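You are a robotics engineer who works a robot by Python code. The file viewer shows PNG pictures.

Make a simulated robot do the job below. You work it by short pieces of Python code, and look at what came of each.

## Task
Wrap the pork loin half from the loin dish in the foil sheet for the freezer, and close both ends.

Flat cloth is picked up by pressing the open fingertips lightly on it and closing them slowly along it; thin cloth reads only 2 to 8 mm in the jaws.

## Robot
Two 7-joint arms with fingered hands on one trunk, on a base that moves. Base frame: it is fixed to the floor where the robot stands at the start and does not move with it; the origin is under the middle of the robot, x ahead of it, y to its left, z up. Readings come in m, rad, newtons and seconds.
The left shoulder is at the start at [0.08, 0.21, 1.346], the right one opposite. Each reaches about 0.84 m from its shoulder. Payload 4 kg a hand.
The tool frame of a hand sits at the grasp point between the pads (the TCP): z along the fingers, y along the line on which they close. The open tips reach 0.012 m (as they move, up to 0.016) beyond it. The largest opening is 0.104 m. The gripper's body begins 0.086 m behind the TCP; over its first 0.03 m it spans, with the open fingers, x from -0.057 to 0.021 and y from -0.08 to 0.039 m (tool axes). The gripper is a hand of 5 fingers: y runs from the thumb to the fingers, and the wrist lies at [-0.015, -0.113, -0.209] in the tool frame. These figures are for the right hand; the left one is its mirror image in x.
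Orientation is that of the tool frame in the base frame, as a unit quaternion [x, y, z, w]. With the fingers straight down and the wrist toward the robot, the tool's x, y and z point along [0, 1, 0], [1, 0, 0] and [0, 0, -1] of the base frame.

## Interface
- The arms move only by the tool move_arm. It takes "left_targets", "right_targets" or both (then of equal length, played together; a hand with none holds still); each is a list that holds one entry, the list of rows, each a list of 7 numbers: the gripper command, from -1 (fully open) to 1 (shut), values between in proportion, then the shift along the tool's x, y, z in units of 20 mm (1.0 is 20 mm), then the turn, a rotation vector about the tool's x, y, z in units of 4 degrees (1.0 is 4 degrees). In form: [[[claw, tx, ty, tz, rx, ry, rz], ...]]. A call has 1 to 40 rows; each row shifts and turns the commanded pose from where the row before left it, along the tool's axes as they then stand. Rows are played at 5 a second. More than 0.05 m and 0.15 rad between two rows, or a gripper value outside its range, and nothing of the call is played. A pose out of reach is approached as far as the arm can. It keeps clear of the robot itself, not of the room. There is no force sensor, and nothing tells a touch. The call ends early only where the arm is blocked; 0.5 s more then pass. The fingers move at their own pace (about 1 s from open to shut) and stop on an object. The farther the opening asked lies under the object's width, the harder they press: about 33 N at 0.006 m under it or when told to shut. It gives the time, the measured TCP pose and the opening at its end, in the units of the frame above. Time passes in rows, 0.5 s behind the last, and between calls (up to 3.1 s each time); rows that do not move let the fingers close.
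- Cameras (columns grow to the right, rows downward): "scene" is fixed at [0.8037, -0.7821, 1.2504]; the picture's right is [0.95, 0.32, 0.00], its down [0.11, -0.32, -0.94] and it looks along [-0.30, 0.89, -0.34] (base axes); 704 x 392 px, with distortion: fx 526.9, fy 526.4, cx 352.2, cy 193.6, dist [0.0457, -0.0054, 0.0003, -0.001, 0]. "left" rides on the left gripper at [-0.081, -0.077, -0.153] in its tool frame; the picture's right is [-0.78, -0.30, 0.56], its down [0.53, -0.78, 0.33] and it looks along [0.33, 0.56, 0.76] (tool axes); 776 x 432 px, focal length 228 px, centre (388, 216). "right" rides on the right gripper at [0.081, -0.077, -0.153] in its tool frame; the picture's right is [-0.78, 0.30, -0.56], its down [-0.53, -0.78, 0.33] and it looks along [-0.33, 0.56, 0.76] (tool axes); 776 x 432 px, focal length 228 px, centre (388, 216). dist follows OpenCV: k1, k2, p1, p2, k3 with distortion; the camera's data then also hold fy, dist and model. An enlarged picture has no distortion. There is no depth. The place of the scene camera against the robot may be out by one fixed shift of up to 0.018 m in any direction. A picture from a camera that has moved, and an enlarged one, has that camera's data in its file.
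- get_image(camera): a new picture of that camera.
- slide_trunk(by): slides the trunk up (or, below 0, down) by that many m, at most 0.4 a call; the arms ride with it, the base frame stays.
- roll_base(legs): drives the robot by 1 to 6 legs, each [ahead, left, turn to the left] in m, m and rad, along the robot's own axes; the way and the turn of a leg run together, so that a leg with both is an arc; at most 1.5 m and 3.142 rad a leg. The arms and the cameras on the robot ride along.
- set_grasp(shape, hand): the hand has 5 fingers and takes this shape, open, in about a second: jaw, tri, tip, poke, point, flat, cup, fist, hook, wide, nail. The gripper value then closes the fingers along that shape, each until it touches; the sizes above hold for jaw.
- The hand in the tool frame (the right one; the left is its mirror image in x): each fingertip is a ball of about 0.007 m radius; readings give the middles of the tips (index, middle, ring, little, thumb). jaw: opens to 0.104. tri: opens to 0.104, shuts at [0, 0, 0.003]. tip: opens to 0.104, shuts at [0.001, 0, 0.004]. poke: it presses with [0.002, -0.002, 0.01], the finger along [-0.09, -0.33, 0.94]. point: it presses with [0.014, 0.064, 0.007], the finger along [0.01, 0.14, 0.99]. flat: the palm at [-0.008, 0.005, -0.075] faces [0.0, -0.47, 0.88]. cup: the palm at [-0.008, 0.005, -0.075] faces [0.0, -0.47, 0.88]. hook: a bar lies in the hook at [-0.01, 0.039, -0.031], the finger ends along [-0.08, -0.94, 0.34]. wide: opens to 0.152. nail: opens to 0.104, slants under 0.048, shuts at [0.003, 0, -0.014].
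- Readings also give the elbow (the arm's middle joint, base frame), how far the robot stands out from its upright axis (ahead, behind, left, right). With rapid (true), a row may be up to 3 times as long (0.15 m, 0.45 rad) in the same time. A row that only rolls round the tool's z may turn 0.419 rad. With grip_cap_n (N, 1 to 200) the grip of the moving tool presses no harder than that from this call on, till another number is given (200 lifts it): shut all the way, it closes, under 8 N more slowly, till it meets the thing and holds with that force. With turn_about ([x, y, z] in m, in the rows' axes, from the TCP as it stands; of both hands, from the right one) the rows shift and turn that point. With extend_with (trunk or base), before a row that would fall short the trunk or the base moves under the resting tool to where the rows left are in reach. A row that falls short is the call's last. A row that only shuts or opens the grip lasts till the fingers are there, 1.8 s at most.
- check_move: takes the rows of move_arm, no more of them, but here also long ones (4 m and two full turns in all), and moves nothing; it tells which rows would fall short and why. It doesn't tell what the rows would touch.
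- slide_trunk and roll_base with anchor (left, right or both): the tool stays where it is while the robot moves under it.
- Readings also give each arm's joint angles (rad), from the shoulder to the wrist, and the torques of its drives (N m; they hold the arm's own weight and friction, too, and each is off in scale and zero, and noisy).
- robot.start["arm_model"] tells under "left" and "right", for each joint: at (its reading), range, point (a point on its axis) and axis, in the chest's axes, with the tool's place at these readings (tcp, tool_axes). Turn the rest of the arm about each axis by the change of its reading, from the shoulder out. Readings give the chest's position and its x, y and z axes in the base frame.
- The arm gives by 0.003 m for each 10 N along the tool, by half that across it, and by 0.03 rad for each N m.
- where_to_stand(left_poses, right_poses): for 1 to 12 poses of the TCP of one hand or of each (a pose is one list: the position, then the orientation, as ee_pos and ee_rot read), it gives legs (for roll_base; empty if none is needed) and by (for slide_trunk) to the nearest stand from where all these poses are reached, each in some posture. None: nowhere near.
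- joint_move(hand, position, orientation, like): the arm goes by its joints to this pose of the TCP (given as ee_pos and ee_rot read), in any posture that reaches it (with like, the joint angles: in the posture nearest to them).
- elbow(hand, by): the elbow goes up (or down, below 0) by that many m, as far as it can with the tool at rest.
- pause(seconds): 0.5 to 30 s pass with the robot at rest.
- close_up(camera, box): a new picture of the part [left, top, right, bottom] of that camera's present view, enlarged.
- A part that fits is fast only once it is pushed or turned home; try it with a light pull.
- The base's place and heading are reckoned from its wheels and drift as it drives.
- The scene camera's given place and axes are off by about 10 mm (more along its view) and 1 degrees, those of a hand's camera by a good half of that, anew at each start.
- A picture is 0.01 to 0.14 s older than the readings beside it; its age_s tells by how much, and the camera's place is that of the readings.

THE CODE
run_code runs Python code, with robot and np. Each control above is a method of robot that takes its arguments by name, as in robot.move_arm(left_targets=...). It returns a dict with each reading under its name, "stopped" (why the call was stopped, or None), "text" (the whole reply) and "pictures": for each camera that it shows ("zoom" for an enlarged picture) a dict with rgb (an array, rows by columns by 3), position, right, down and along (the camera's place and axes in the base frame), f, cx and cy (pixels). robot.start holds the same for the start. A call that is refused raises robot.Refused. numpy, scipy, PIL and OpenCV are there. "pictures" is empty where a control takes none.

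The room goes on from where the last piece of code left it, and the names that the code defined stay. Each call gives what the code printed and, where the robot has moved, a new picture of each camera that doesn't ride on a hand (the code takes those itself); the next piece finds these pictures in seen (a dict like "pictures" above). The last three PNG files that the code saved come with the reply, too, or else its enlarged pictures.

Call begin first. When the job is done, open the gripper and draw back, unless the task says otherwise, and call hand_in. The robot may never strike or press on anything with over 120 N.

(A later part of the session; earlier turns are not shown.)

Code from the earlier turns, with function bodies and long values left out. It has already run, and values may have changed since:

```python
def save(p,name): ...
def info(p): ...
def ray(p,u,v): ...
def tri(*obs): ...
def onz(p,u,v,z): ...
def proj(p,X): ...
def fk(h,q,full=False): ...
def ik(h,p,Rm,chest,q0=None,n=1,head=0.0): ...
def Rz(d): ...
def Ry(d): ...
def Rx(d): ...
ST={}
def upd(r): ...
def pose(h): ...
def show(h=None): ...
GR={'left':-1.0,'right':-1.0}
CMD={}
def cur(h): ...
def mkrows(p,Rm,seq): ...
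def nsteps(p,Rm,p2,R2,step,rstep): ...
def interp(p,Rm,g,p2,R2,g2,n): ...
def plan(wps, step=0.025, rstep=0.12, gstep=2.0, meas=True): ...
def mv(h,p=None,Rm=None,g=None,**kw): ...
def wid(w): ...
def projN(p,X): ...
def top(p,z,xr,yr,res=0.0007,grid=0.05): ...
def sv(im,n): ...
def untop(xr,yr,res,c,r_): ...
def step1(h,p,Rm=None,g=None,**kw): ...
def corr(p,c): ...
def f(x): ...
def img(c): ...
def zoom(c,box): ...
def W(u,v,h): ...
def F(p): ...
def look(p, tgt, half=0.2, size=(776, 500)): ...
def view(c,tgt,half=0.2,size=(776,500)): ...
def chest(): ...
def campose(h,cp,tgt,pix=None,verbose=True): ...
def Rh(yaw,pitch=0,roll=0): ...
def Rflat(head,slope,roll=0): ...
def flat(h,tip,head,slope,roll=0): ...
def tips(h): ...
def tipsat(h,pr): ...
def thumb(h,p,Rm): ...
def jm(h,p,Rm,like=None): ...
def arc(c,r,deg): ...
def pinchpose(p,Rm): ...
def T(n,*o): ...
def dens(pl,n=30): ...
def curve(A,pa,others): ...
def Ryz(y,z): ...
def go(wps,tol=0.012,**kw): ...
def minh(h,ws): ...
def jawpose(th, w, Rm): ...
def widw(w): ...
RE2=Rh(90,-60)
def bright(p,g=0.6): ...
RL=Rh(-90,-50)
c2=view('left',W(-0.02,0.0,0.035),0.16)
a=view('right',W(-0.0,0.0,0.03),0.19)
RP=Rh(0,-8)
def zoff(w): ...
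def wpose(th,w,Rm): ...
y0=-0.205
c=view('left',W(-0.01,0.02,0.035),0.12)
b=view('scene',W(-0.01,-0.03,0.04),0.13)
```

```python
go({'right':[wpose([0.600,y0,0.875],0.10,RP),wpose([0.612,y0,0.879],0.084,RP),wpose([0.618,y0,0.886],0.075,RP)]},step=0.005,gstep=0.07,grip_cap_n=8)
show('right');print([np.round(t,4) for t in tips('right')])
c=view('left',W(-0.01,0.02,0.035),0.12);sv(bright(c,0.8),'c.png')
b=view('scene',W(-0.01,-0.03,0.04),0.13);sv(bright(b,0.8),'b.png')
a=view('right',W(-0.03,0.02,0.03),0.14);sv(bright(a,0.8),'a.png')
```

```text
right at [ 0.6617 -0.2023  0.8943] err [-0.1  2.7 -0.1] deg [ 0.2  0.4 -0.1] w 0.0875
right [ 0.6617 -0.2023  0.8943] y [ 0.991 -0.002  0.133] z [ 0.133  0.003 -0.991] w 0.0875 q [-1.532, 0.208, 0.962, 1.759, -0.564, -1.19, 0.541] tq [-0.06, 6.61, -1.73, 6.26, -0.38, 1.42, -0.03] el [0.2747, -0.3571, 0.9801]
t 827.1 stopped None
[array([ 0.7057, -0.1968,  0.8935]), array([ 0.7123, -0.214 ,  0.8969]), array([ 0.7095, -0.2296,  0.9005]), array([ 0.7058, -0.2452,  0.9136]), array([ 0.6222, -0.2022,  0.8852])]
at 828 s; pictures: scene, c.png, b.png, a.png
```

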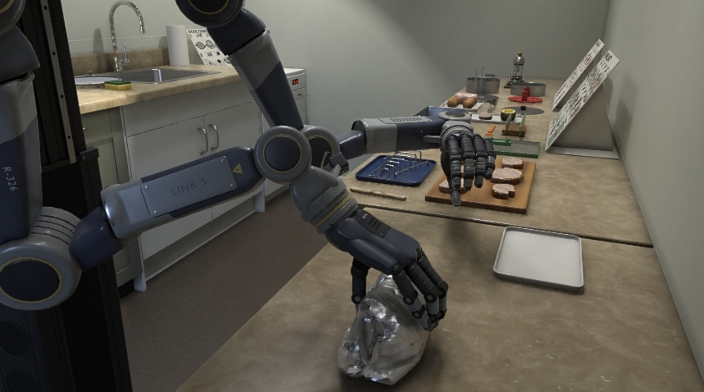

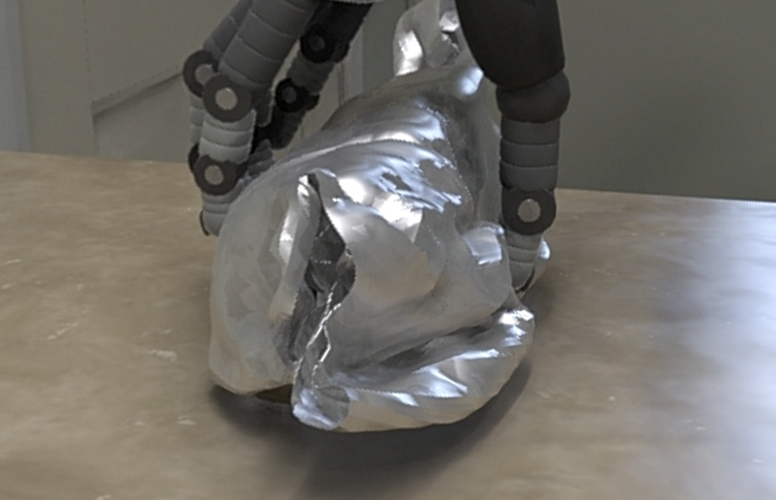

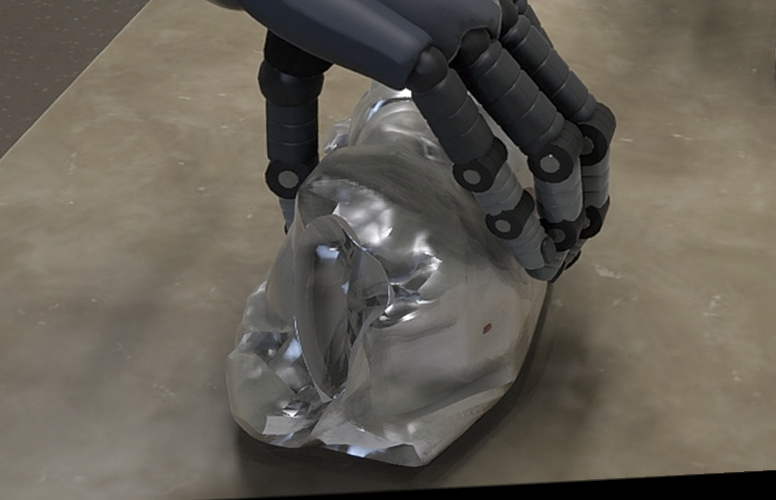

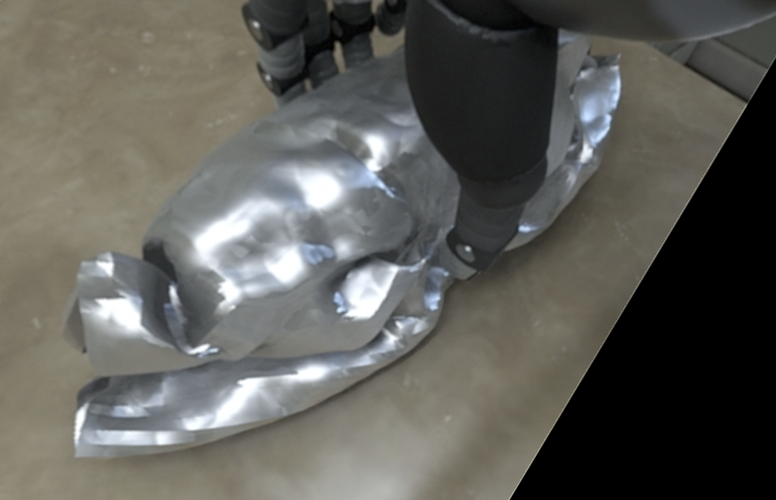

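```python
go({'right':[wpose([0.598,y0,0.888],0.115,RP)]},step=0.006,gstep=0.1)
go({'right':[wpose([0.598,y0,0.96],0.115,RP)]},step=0.01)
c=view('left',W(-0.01,0.02,0.035),0.12);sv(bright(c,0.8),'c.png')
go({'right':[(np.array([0.66,-0.30,1.05]),Rh(0),widw(0.115))]},step=0.02)
show('right')
a=view('right',W(-0.0,0.0,0.03),0.19)
sv(top(a,0.885,(0.55,0.76),(-0.38,-0.03),res=0.0004,grid=0.02),'a.png')
b=view('scene',W(-0.01,-0.03,0.04),0.13);sv(bright(b,0.8),'b.png')
```

```text
right at [ 0.6623 -0.2044  0.8929] err [-0.1  0.6  0. ] deg [ 0.2  0.3 -0.1] w 0.114
right at [ 0.663  -0.2028  0.9657] err [0.6 2.2 0.8] deg [ 0.2  0.3 -0.1] w 0.114
right at [ 0.6611 -0.2998  1.0512] err [1.1 0.2 1.2] deg [ 0.1 -0.1 -0. ] w 0.1141
right [ 0.6611 -0.2998  1.0512] y [ 1.    -0.     0.001] z [ 0.001  0.001 -1.   ] w 0.1141 q [-1.075, 0.688, 0.883, 2.068, -0.597, -1.752, -0.216] tq [-0.35, 11.23, -3.24, 2.4, 0.07, 1.16, -0.04] el [0.3633, -0.2415, 1.0386]
t 834.4 stopped None
at 834 s; pictures: scene, c.png, a.png, b.png
```

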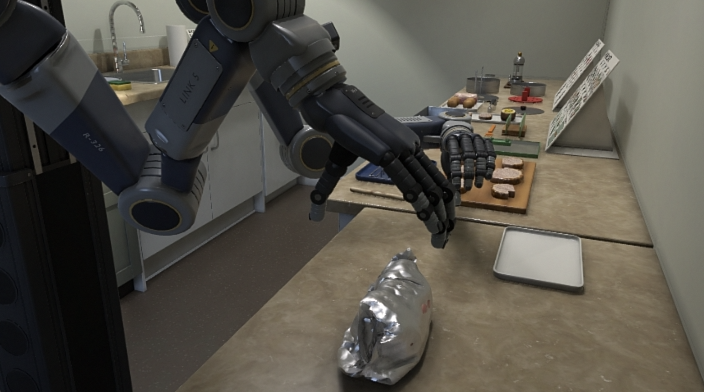

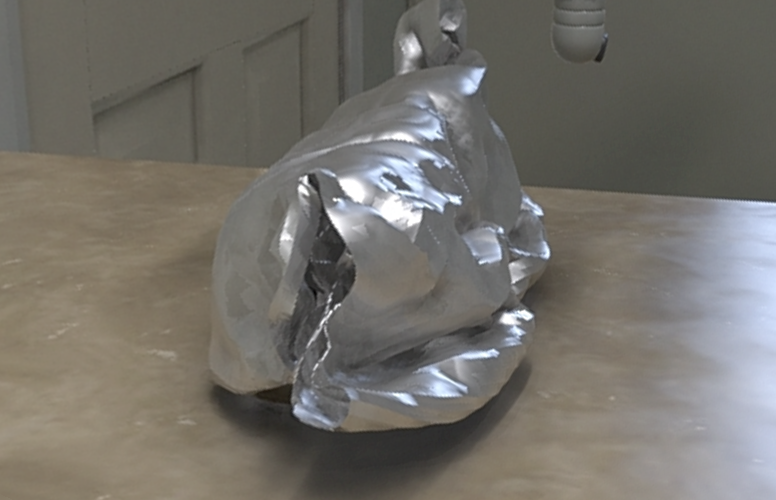

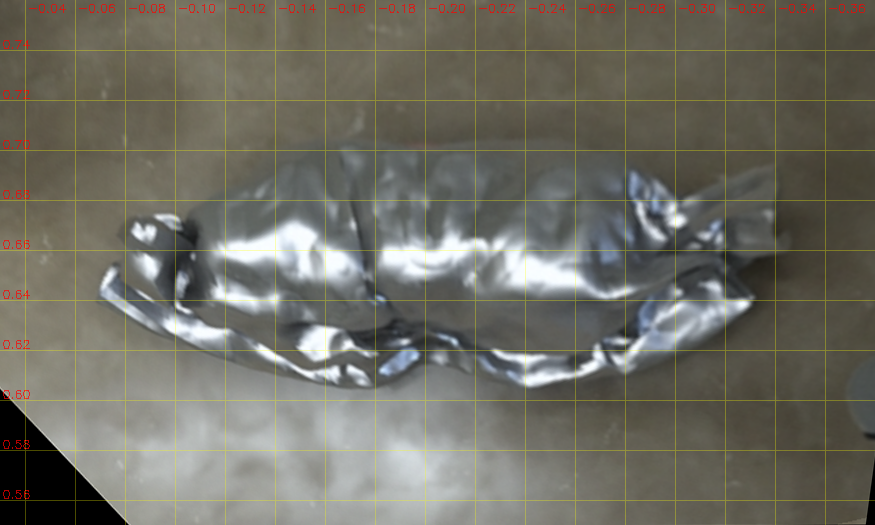

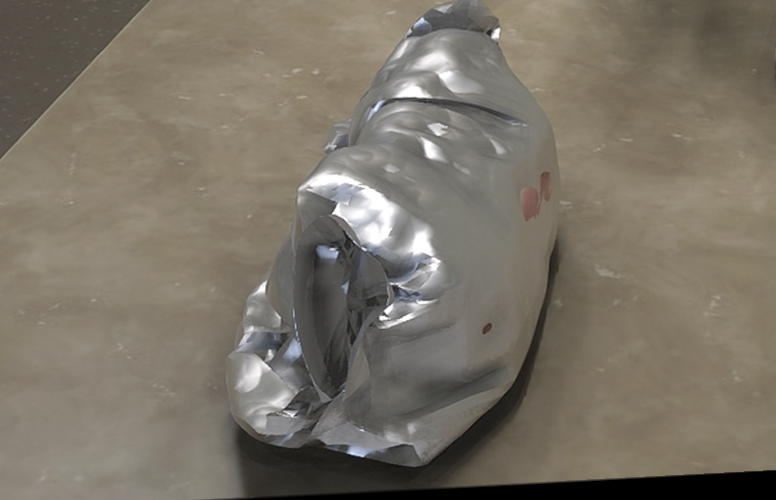

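```python
b=view('scene',W(0.03,-0.02,0.035),0.055);sv(bright(b,0.9),'b.png')
```

```text
at 834 s; pictures: b.png
```

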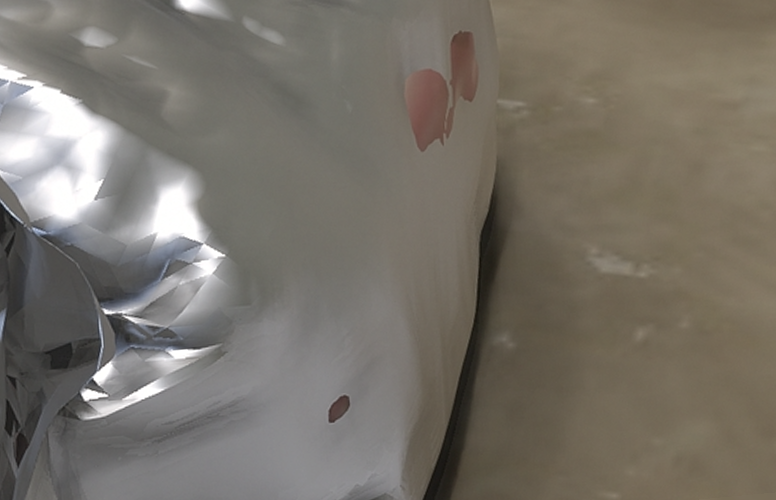

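```python
def push(y0,x1=0.617):
    go({'right':[wpose([0.588,y0,0.985],0.128,RP)]},step=0.02)
    go({'right':[wpose([0.588,y0,0.876],0.128,RP)]},step=0.01)
    go({'right':[wpose([0.608,y0,0.877],0.110,RP),wpose([x1,y0,0.886],0.104,RP)]},step=0.004,gstep=0.06)
    print([np.round(t,4) for t in tips('right')])
    c=view('left',W(-0.01,0.02,0.035),0.12)
    go({'right':[wpose([0.595,y0,0.89],0.125,RP)]},step=0.006,gstep=0.1)
    go({'right':[wpose([0.595,y0,0.985],0.125,RP)]},step=0.012)
    return c
c=push(-0.243);sv(bright(c,0.8),'c.png')
b=view('scene',W(-0.01,-0.03,0.04),0.13);sv(bright(b,0.8),'b.png')
a=view('right',W(-0.0,0.0,0.03),0.17);sv(bright(a,0.8),'a.png')
```

```text
right at [ 0.66   -0.2429  0.9894] err [0.7 0.1 1.7] deg [-0.2  0.1  0.1] w 0.1283
right at [ 0.6605 -0.2429  0.8796] err [1.2 0.1 0.9] deg [-0.1  0.1  0.1] w 0.1283
right at [ 0.676  -0.2426  0.8938] err [0.3 0.4 1.4] deg [-0.1  0.1  0.1] w 0.0994
[array([ 0.7322, -0.2361,  0.8971]), array([ 0.735 , -0.2538,  0.8992]), array([ 0.7346, -0.2703,  0.9017]), array([ 0.7284, -0.2846,  0.9199]), array([ 0.6193, -0.2431,  0.8836])]
right at [ 0.6649 -0.242   0.894 ] err [0.2 1.  0.6] deg [0.1 0.1 0.1] w 0.1251
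right at [ 0.6655 -0.2429  0.9907] err [0.8 0.1 2.3] deg [0.1 0.1 0.2] w 0.125
at 844 s; pictures: scene, c.png, b.png, a.png
```

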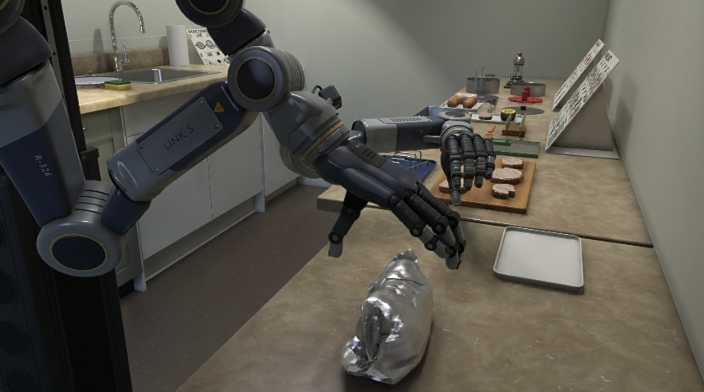

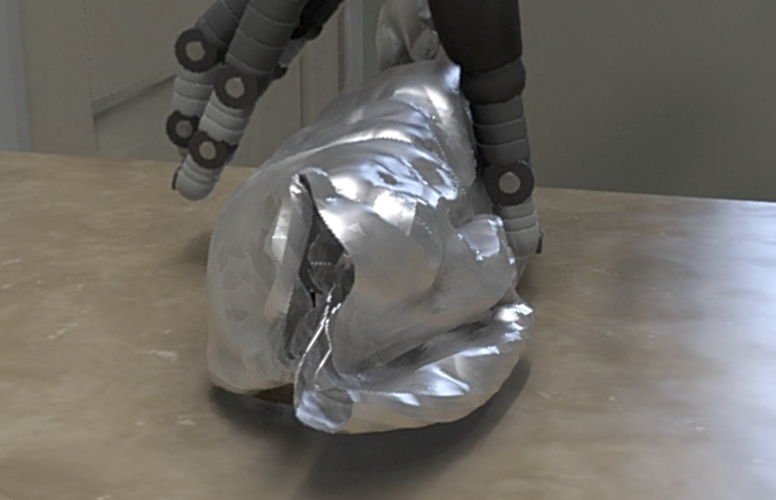

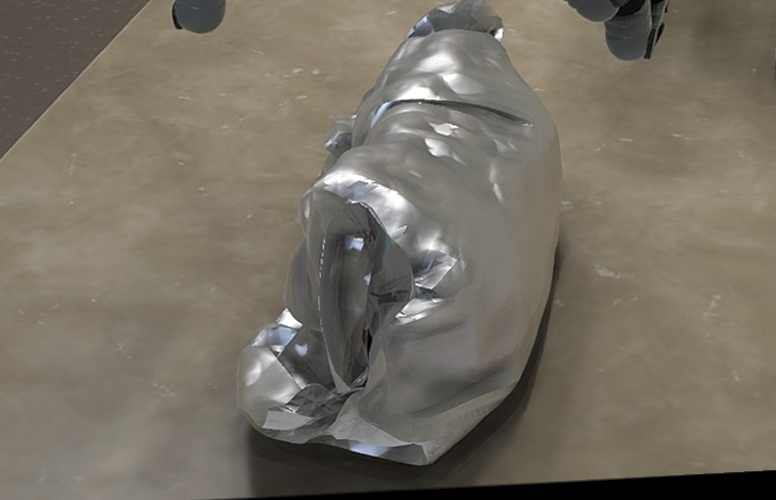

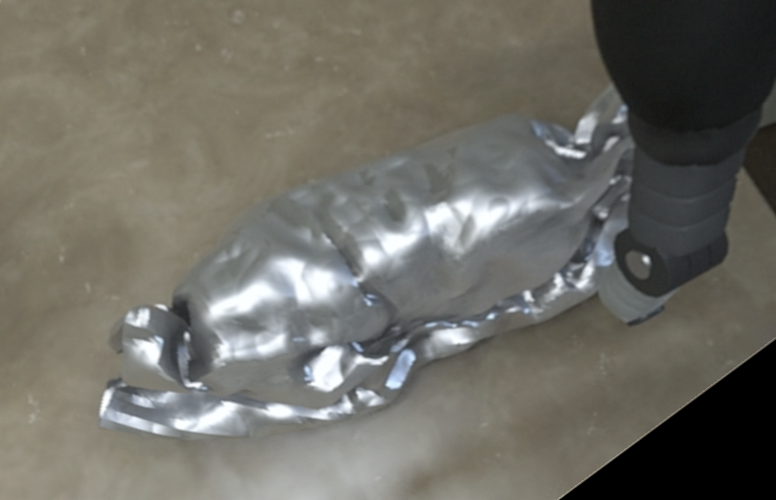

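```python
c=push(-0.166);sv(bright(c,0.8),'c.png')
go({'right':[(np.array([0.66,-0.30,1.05]),Rh(0),widw(0.125))]},step=0.02)
show('right')
a=view('right',W(-0.0,0.0,0.03),0.19)
sv(top(a,0.885,(0.55,0.76),(-0.38,-0.03),res=0.0004,grid=0.02),'a.png')
b=view('scene',W(-0.01,-0.03,0.04),0.13);sv(bright(b,0.8),'b.png')
```

```text
right at [ 0.6599 -0.1654  0.9899] err [0.6 0.6 2.2] deg [-0.1  0.1  0.2] w 0.127
right at [ 0.6598 -0.1662  0.8804] err [ 0.5 -0.2  1.7] deg [-0.1  0.1  0.2] w 0.127
right at [ 0.6763 -0.1645  0.8934] err [0.6 1.5 1. ] deg [-0.2  0.2  0.1] w 0.1088
[array([ 0.733 , -0.1581,  0.898 ]), array([ 0.7352, -0.1753,  0.8984]), array([ 0.7317, -0.1926,  0.9011]), array([ 0.7273, -0.2076,  0.9169]), array([ 0.62  , -0.1642,  0.8848])]
right at [ 0.6651 -0.164   0.8946] err [0.4 2.  1.2] deg [-0.1  0.1  0.2] w 0.1224
right at [ 0.6654 -0.1657  0.99  ] err [0.7 0.3 1.6] deg [-0.1  0.3  0.1] w 0.1259
right at [ 0.6603 -0.2995  1.0511] err [0.3 0.5 1.1] deg [ 0.3 -0.  -0.2] w 0.1259
right [ 0.6603 -0.2995  1.0511] y [ 1.    -0.003 -0.   ] z [ 0.     0.006 -1.   ] w 0.1259 q [-1.103, 0.707, 0.92, 2.068, -0.614, -1.737, -0.232] tq [-0.27, 12.1, -3.42, 2.62, 0.09, 1.18, -0.01] el [0.3596, -0.2353, 1.0385]
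t 854.7 stopped None
at 855 s; pictures: scene, c.png, a.png, b.png
```

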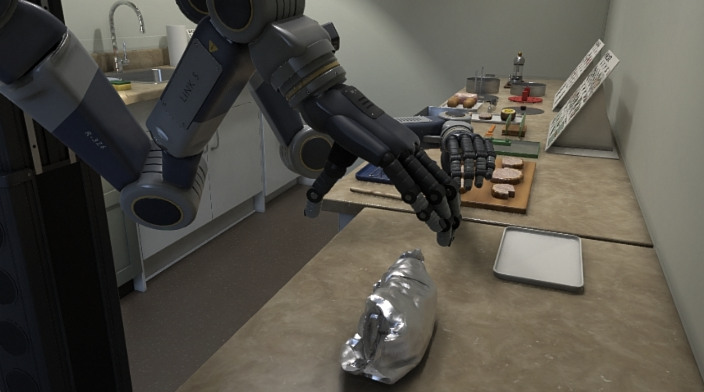

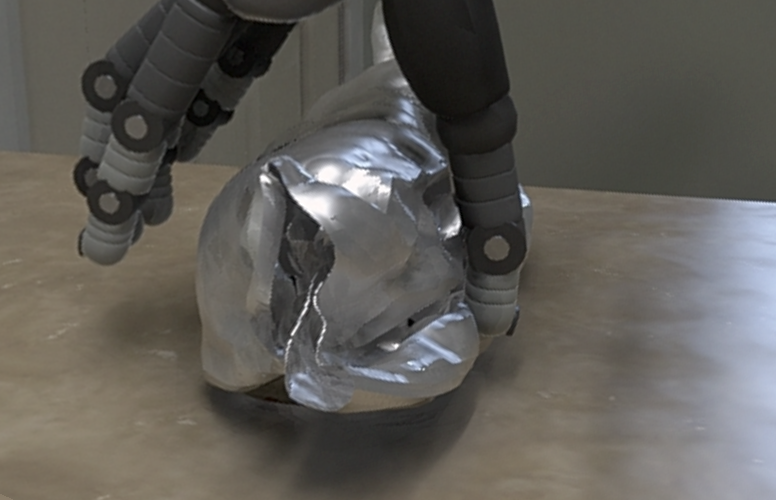

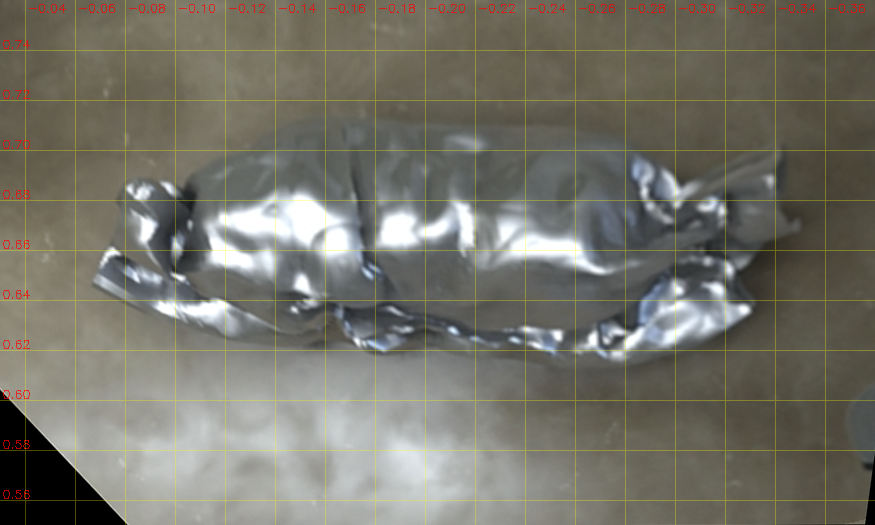

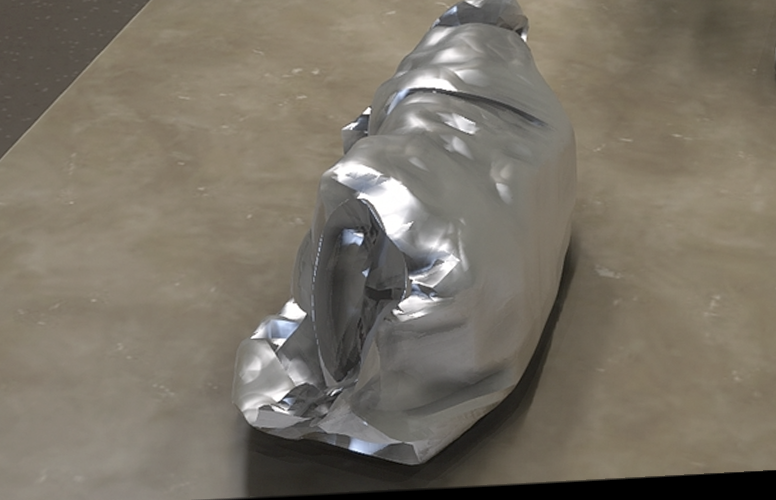

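```python
R0=Rh(0)
y0=-0.308
go({'right':[wpose([0.605,y0,0.99],0.10,R0)]},step=0.02)
go({'right':[wpose([0.605,y0,0.880],0.10,R0)]},step=0.01)
print([np.round(t,4) for t in tips('right')])
b=view('scene',W(-0.0,-0.07,0.04),0.13);sv(bright(b,0.8),'a.png')
go({'right':[wpose([0.632,y0,0.880],0.05,R0),wpose([0.658,y0,0.883],0.0,R0)]},step=0.006,gstep=0.08,grip_cap_n=15)
upd(robot.pause(seconds=0.7))
show('right');print([np.round(t,4) for t in tips('right')])
b=view('scene',W(-0.0,-0.07,0.04),0.13);sv(bright(b,0.8),'b.png')
a=view('right',W(-0.0,-0.08,0.03),0.12);sv(bright(a,0.8),'c.png')
```

```text
right at [ 0.6614 -0.3075  0.9903] err [-0.6  0.5  1.3] deg [ 0.3 -0.  -0.2] w 0.0959
right at [ 0.6616 -0.307   0.8811] err [-0.4  1.   2.1] deg [ 0.2  0.2 -0.2] w 0.1002
[array([ 0.716 , -0.3009,  0.877 ]), array([ 0.718 , -0.318 ,  0.8783]), array([ 0.7194, -0.3355,  0.8812]), array([ 0.7175, -0.3507,  0.8985]), array([ 0.6042, -0.3065,  0.8795])]
right at [ 0.6657 -0.307   0.8871] err [0.7 1.  1.1] deg [ 0.2  0.2 -0.2] w 0.0065
right [ 0.6657 -0.307   0.8871] y [ 1.    -0.003 -0.003] z [-0.003  0.003 -1.   ] w 0.0059 q [-1.433, 0.173, 1.227, 1.854, -0.262, -1.269, 0.148] tq [0.31, 4.71, -1.53, 5.76, -0.08, 1.18, -0.05] el [0.2768, -0.3623, 0.9799]
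t 867.2 stopped None
[array([ 0.6757, -0.3009,  0.8836]), array([ 0.671 , -0.3174,  0.8852]), array([ 0.6704, -0.3335,  0.8873]), array([ 0.6733, -0.35  ,  0.8993]), array([ 0.6634, -0.3073,  0.8874])]
at 867 s; pictures: scene, a.png, b.png, c.png
```

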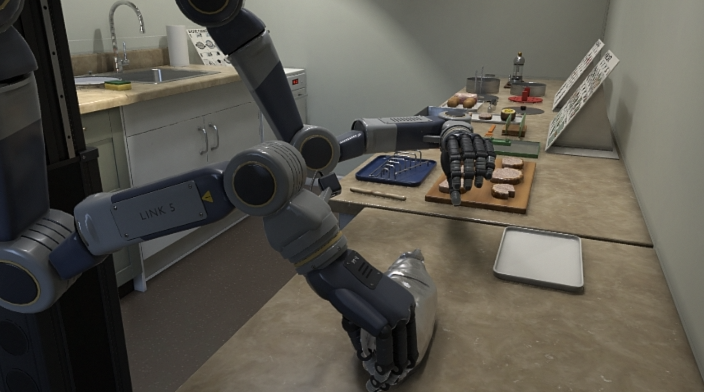

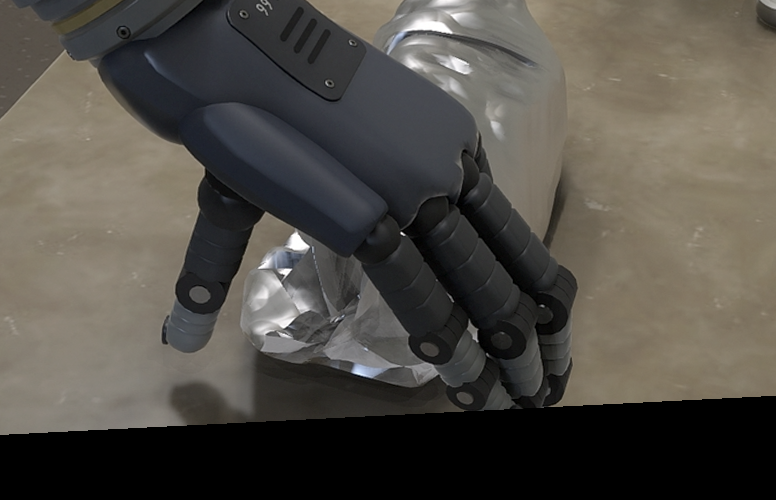

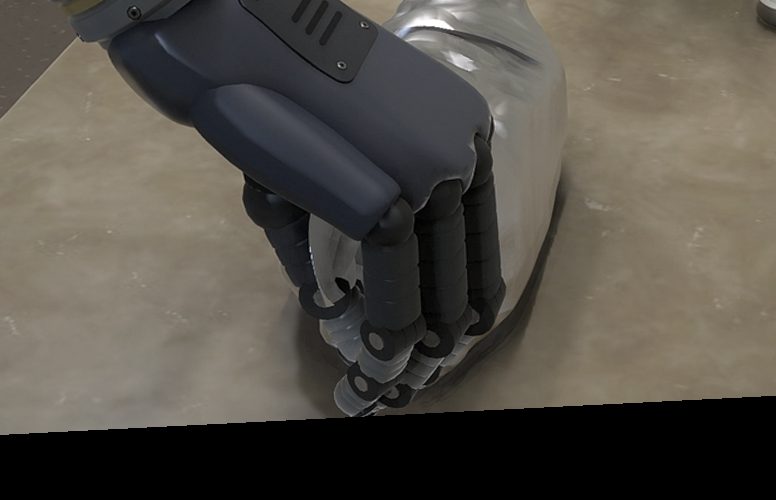

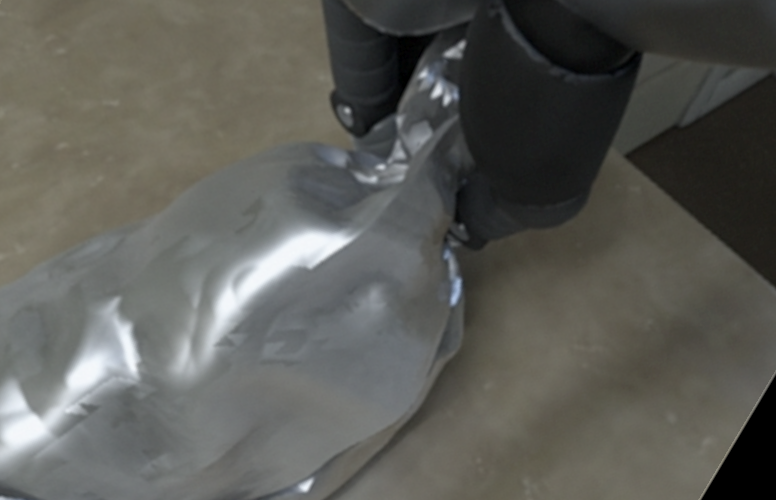

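```python
go({'right':[wpose([0.633,y0,0.883],0.05,R0)]},step=0.006,gstep=0.1)
y1=-0.313
go({'right':[wpose([0.633,y1,0.920],0.056,R0)]},step=0.008,gstep=0.1)
b=view('scene',W(-0.0,-0.07,0.04),0.13);sv(bright(b,0.8),'a.png')
go({'right':[wpose([0.661,y1,0.920],0.0,R0)]},step=0.006,gstep=0.08,grip_cap_n=15)
upd(robot.pause(seconds=0.6))
print([np.round(t,4) for t in tips('right')])
go({'right':[wpose([0.633,y1,0.920],0.056,R0)]},step=0.008,gstep=0.1)
go({'right':[wpose([0.633,y1,1.0],0.056,R0)]},step=0.01)
b=view('scene',W(-0.0,-0.07,0.04),0.13);sv(bright(b,0.8),'b.png')
a=view('right',W(-0.0,-0.03,0.03),0.16);sv(bright(a,0.8),'c.png')
```

```text
right at [ 0.6657 -0.307   0.8871] err [0.7 1.  1.1] deg [ 0.2  0.2 -0.2] w 0.0482
right at [ 0.6677 -0.3121  0.9238] err [-0.3  0.9  0.8] deg [ 0.2  0.2 -0.2] w 0.0554
right at [ 0.6694 -0.3127  0.9245] err [1.4 0.3 1.5] deg [ 0.2  0.2 -0.2] w 0.008
[array([ 0.6794, -0.3068,  0.9199]), array([ 0.6771, -0.3237,  0.9223]), array([ 0.6754, -0.3409,  0.9242]), array([ 0.6768, -0.3552,  0.9366]), array([ 0.667 , -0.3119,  0.925 ])]
right at [ 0.6694 -0.3127  0.9245] err [1.4 0.3 1.5] deg [ 0.2  0.2 -0.2] w 0.0541
right at [ 0.6679 -0.3128  1.0046] err [-0.1  0.2  1.6] deg [ 0.2  0.2 -0.2] w 0.0542
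at 881 s; pictures: scene, a.png, b.png, c.png
```

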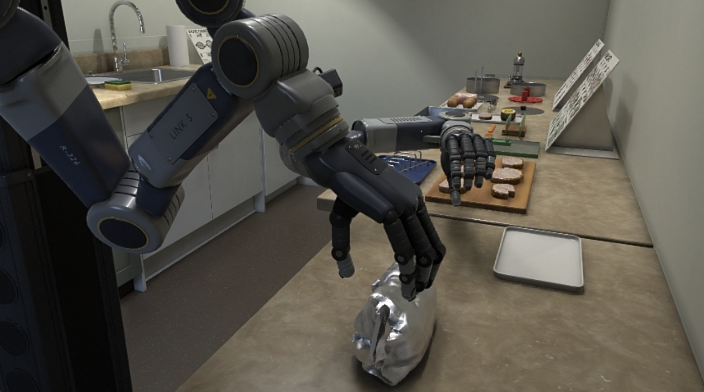

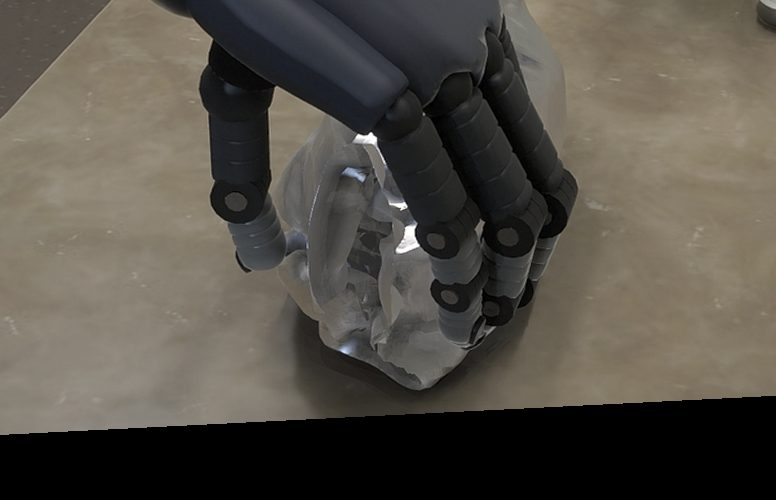

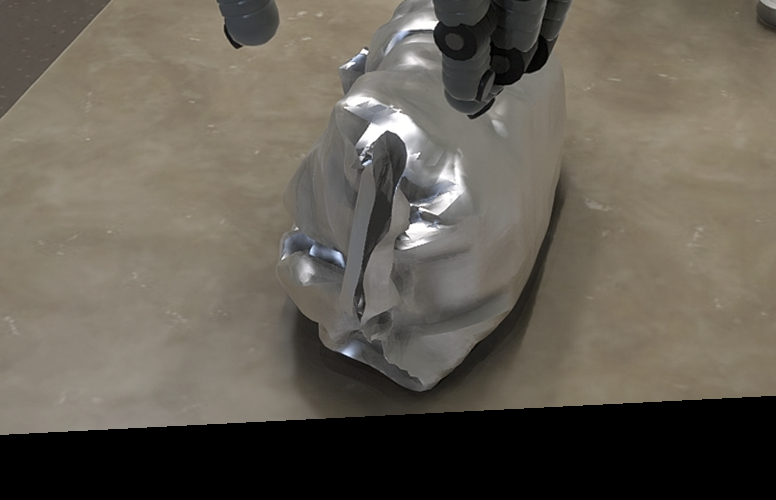

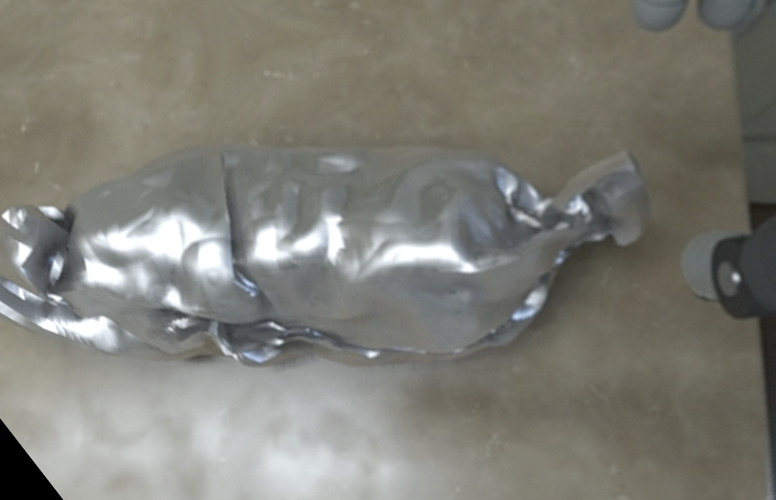

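```python
go({'right':[(np.array([0.66,-0.24,1.05]),Rh(0),widw(0.10))]},step=0.02)
a=view('right',W(-0.0,0.06,0.03),0.14)
sv(top(a,0.895,(0.58,0.76),(-0.24,-0.03),res=0.0003,grid=0.02),'a.png');sv(bright(a,0.8),'b.png')
c=view('left',W(-0.0,0.09,0.035),0.09);sv(bright(c,0.8),'c.png')
```

```text
right at [ 0.6611 -0.2396  1.0514] err [1.1 0.4 1.4] deg [ 0.2  0.1 -0.1] w 0.0944
at 882 s; pictures: scene, a.png, b.png, c.png
```

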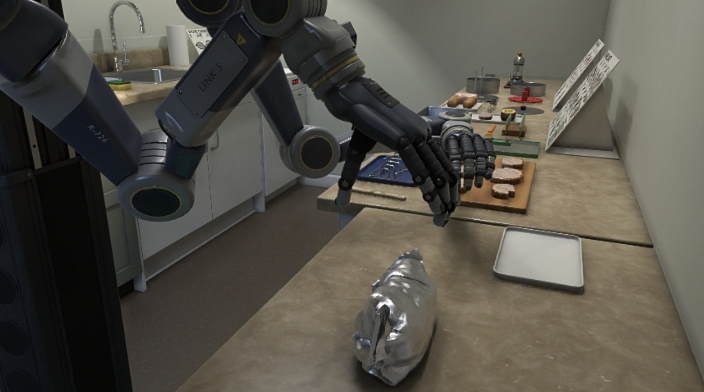

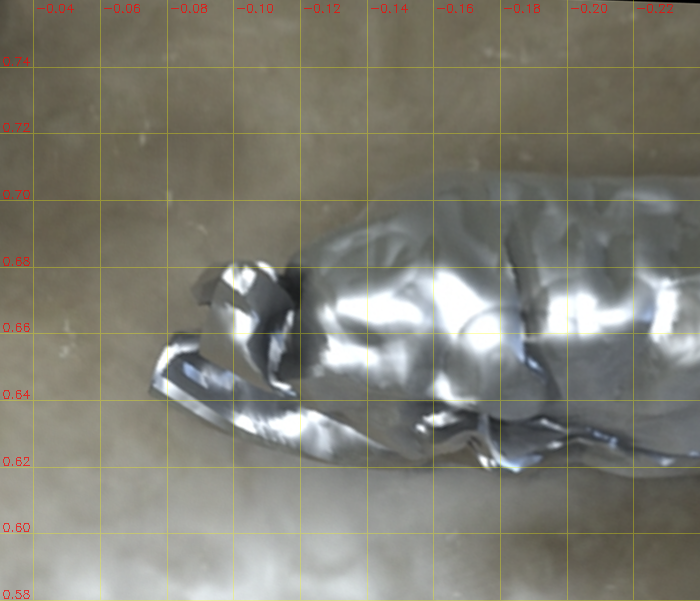

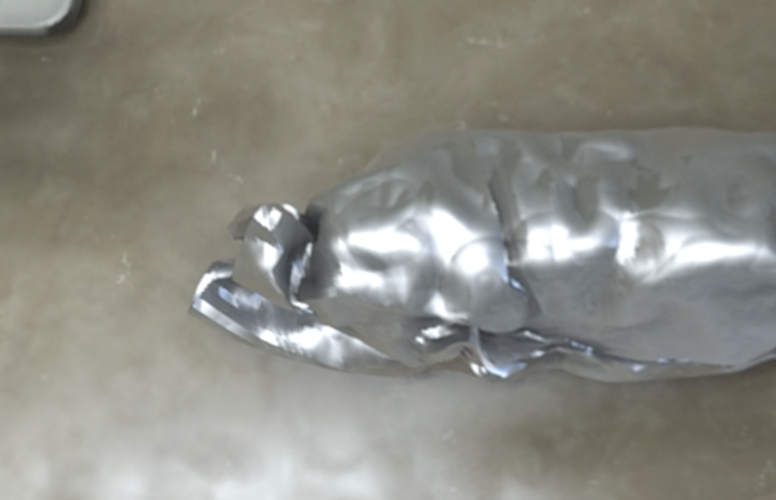

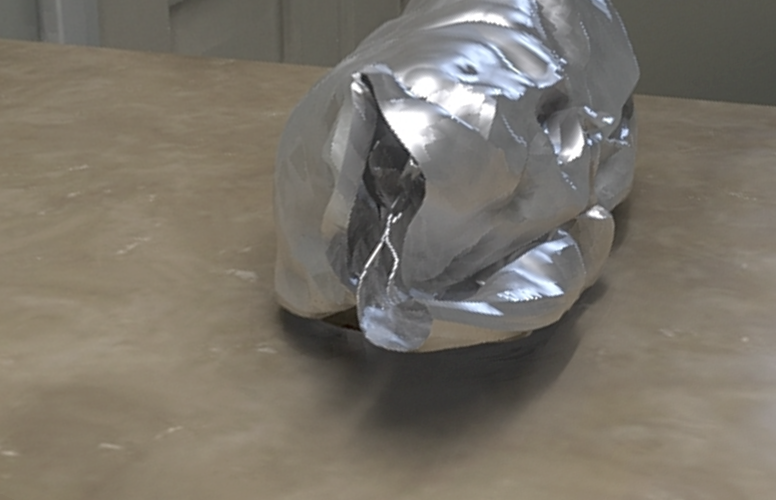

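```python
go({'right':[(np.array([0.66,-0.42,1.03]),Rh(0),widw(0.10))]},step=0.025)
upd(robot.set_grasp(shape='jaw',hand='right'));GR['right']=-1;CMD.pop('right',None)
show('right')
y0=-0.108
go({'left':[(np.array([0.68,-0.03,1.02]),Rh(-40,-25),-1),jawpose([0.607,y0,1.0],0.10,R0)]},step=0.02)
show('left')
c=view('left',W(-0.0,0.08,0.035),0.12);sv(bright(c,0.8),'a.png')
go({'left':[jawpose([0.607,y0,0.879],0.10,R0)]},step=0.01)
show('left');print([np.round(t,4) for t in tips('left')])
c=view('left',W(-0.0,0.09,0.03),0.12);sv(bright(c,0.8),'c.png')
```

```text
right at [ 0.6599 -0.4208  1.0307] err [-0.1 -0.8  0.7] deg [ 0.2  0.1 -0.1] w 0.0945
right [ 0.6598 -0.4203  1.0308] y [ 1.    -0.001 -0.   ] z [ 0.     0.003 -1.   ] w 0.098 q [-0.784, 0.672, 1.084, 2.117, -0.353, -1.782, -0.586] tq [0.36, 10.9, -3.05, 2.87, 0.33, 1.01, -0.06] el [0.4019, -0.2676, 1.0353]
t 885.3 stopped None
left at [ 0.6647 -0.1077  1.0024] err [ 0.7  0.3 -0.6] deg [-0.2  0.1  0.6] w 0.0944
left [ 0.6647 -0.1077  1.0024] y [ 1.     0.011 -0.001] z [-0.001 -0.004 -1.   ] w 0.0944 q [-0.213, 0.346, -0.188, 2.021, -0.187, -1.759, 0.332] tq [0.18, 11.31, -0.03, 3.65, -0.22, 0.63, -0.01] el [0.3711, -0.0021, 0.9864]
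t 888.5 stopped None
left at [ 0.6636 -0.1071  0.8818] err [-0.4  0.9 -0.2] deg [-0.2  0.2  0.3] w 0.0944
left [ 0.6636 -0.1071  0.8818] y [ 1.     0.006 -0.003] z [-0.003 -0.003 -1.   ] w 0.0944 q [-0.195, 0.073, -0.19, 1.834, -0.227, -1.306, 0.391] tq [-0.3, 8.13, -0.3, 4.92, -0.53, 0.72, 0.05] el [0.293, 0.0141, 0.9739]
t 893.3 stopped None
[array([ 0.7206, -0.1127,  0.8788]), array([ 0.7201, -0.0953,  0.8769]), array([ 0.7214, -0.0796,  0.8809]), array([ 0.7185, -0.0638,  0.8991]), array([ 0.6057, -0.1074,  0.8796])]
at 895 s; pictures: scene, a.png, c.png
```

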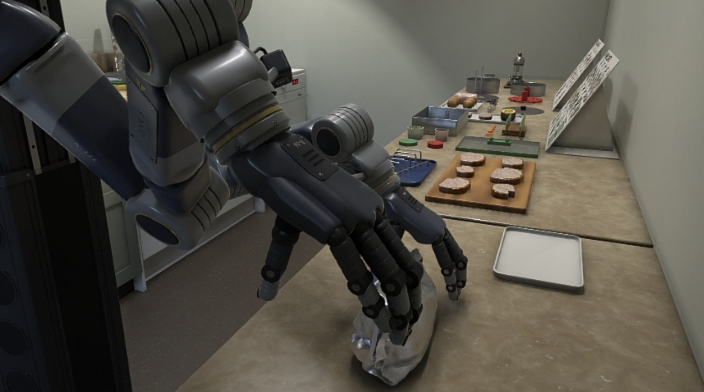

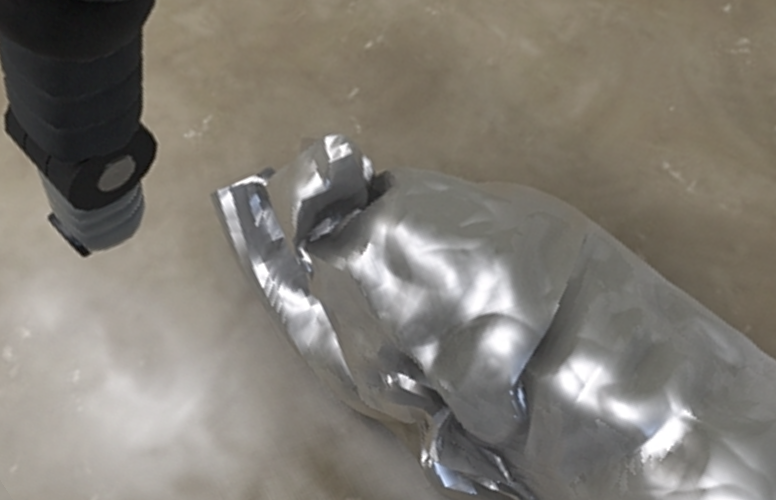

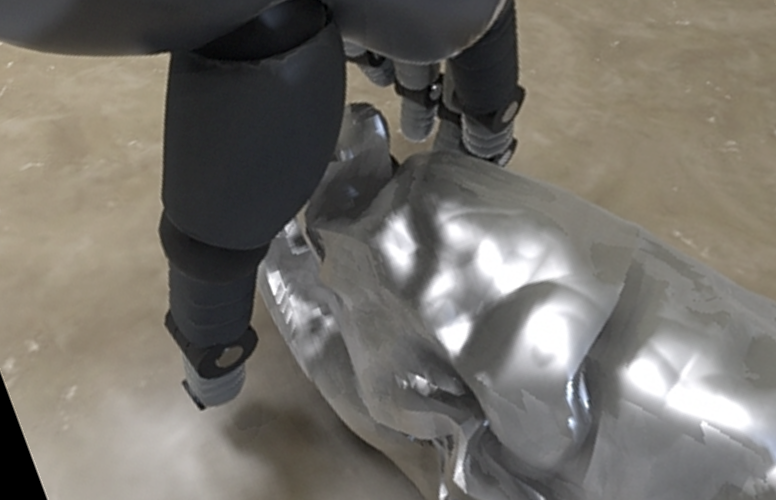

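```python
y0=-0.106
go({'left':[jawpose([0.632,y0,0.879],0.05,R0),jawpose([0.657,y0,0.882],0.0,R0)]},step=0.006,gstep=0.1,grip_cap_n=15)
upd(robot.pause(seconds=0.6))
show('left');print([np.round(t,4) for t in tips('left')])
c=view('left',W(-0.0,0.09,0.03),0.12);sv(bright(c,0.8),'a.png')
go({'left':[jawpose([0.632,y0,0.882],0.052,R0)]},step=0.006,gstep=0.13)
y1=-0.102
go({'left':[jawpose([0.630,y1,0.910],0.06,R0)]},step=0.008,gstep=0.13)
c=view('left',W(-0.0,0.09,0.03),0.12);sv(bright(c,0.8),'b.png')
a=view('right',W(-0.0,0.03,0.03),0.15);sv(bright(a,0.8),'c.png')
```

```text
left at [ 0.6638 -0.1048  0.8854] err [-0.2  1.2  0.4] deg [-0.2  0.2  0.3] w 0.0103
left [ 0.6638 -0.1049  0.8854] y [ 1.     0.006 -0.003] z [-0.003 -0.003 -1.   ] w 0.005 q [-0.192, 0.073, -0.188, 1.847, -0.222, -1.314, 0.382] tq [0.02, 8.75, -0.13, 4.83, -0.42, 0.69, 0.0] el [0.2958, 0.0135, 0.9735]
t 905.0 stopped None
[array([ 0.6746, -0.1114,  0.882 ]), array([ 0.6712, -0.0941,  0.8832]), array([ 0.6698, -0.0783,  0.8841]), array([ 0.6718, -0.0637,  0.8979]), array([ 0.664 , -0.1049,  0.8854])]
left at [ 0.666  -0.1056  0.885 ] err [1.  0.4 0. ] deg [-0.2  0.2  0.3] w 0.0507
left at [ 0.6665 -0.1018  0.9125] err [-0.5  0.2 -0.5] deg [-0.2  0.2  0.3] w 0.0581
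at 913 s; pictures: scene, a.png, b.png, c.png
```

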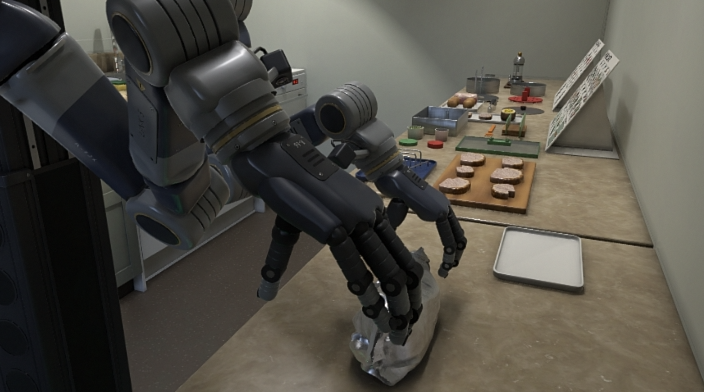

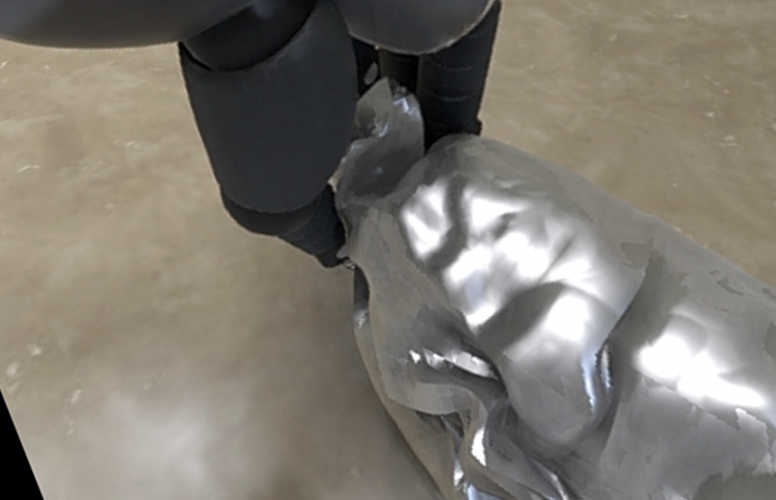

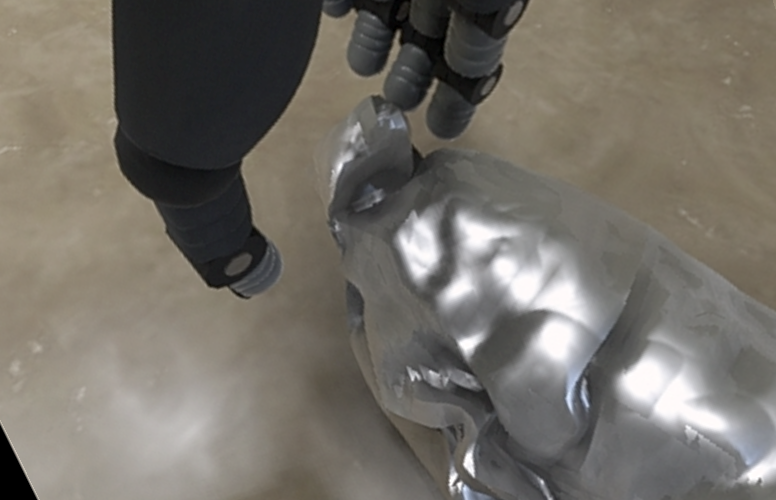

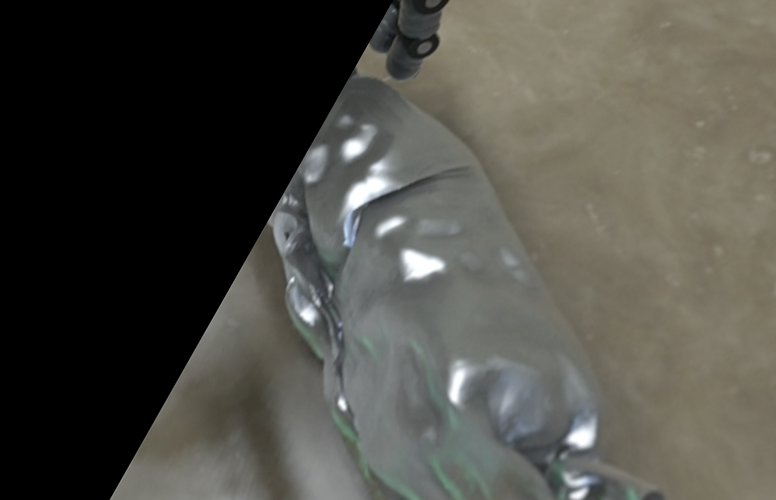

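```python
go({'left':[jawpose([0.664,y1,0.908],0.0,R0)]},step=0.006,gstep=0.1,grip_cap_n=15)
upd(robot.pause(seconds=0.6))
print([np.round(t,4) for t in tips('left')],ST.get('left opening'))
go({'left':[jawpose([0.634,y1,0.908],0.06,R0)]},step=0.008,gstep=0.13)
go({'left':[jawpose([0.634,y1,1.0],0.06,R0)]},step=0.01)
c=view('left',W(-0.0,0.05,0.03),0.14);sv(bright(c,0.8),'a.png')
go({'left':[(np.array([0.69,-0.04,1.03]),Rh(-45,-25),wid(0.035)),(np.array([0.73,0.0,1.0]),RL,wid(0.035)),(np.array([0.735,0.0,0.94]),RL,wid(0.035))]},step=0.02)
show('left')
c=view('left',W(-0.0,0.10,0.035),0.08);sv(bright(c,0.7),'c.png');print(c['position'])
```

```text
left at [ 0.6711 -0.1001  0.9099] err [ 0.1  1.9 -1.1] deg [-0.2  0.2  0.3] w 0.0093
[array([ 0.6811, -0.1062,  0.906 ]), array([ 0.6798, -0.0881,  0.9075]), array([ 0.6764, -0.0734,  0.9088]), array([ 0.6787, -0.0581,  0.922 ]), array([ 0.6682, -0.1004,  0.91  ])] None
left at [ 0.6711 -0.1001  0.9099] err [ 0.1  1.9 -1.1] deg [-0.2  0.2  0.3] w 0.058
left at [ 0.6702 -0.1015  1.0024] err [-0.8  0.5 -0.6] deg [-0.2  0.1  0.3] w 0.0584
left at [0.7329 0.0005 0.9393] err [-2.1  0.5 -0.7] deg [-0.1  0.2  0.3] w 0.0341
left [0.7329 0.0005 0.9393] y [ 0.006 -0.642  0.767] z [ 0.001 -0.767 -0.642] w 0.0341 q [0.473, 0.867, -0.07, 0.377, 1.424, -1.965, -1.95] tq [-0.24, 18.98, 0.98, 4.09, 1.79, -0.44, 0.06] el [0.4807, 0.1104, 1.0662]
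t 933.1 stopped None
[0.6517 0.1629 0.9747]
at 934 s; pictures: scene, a.png, c.png
```

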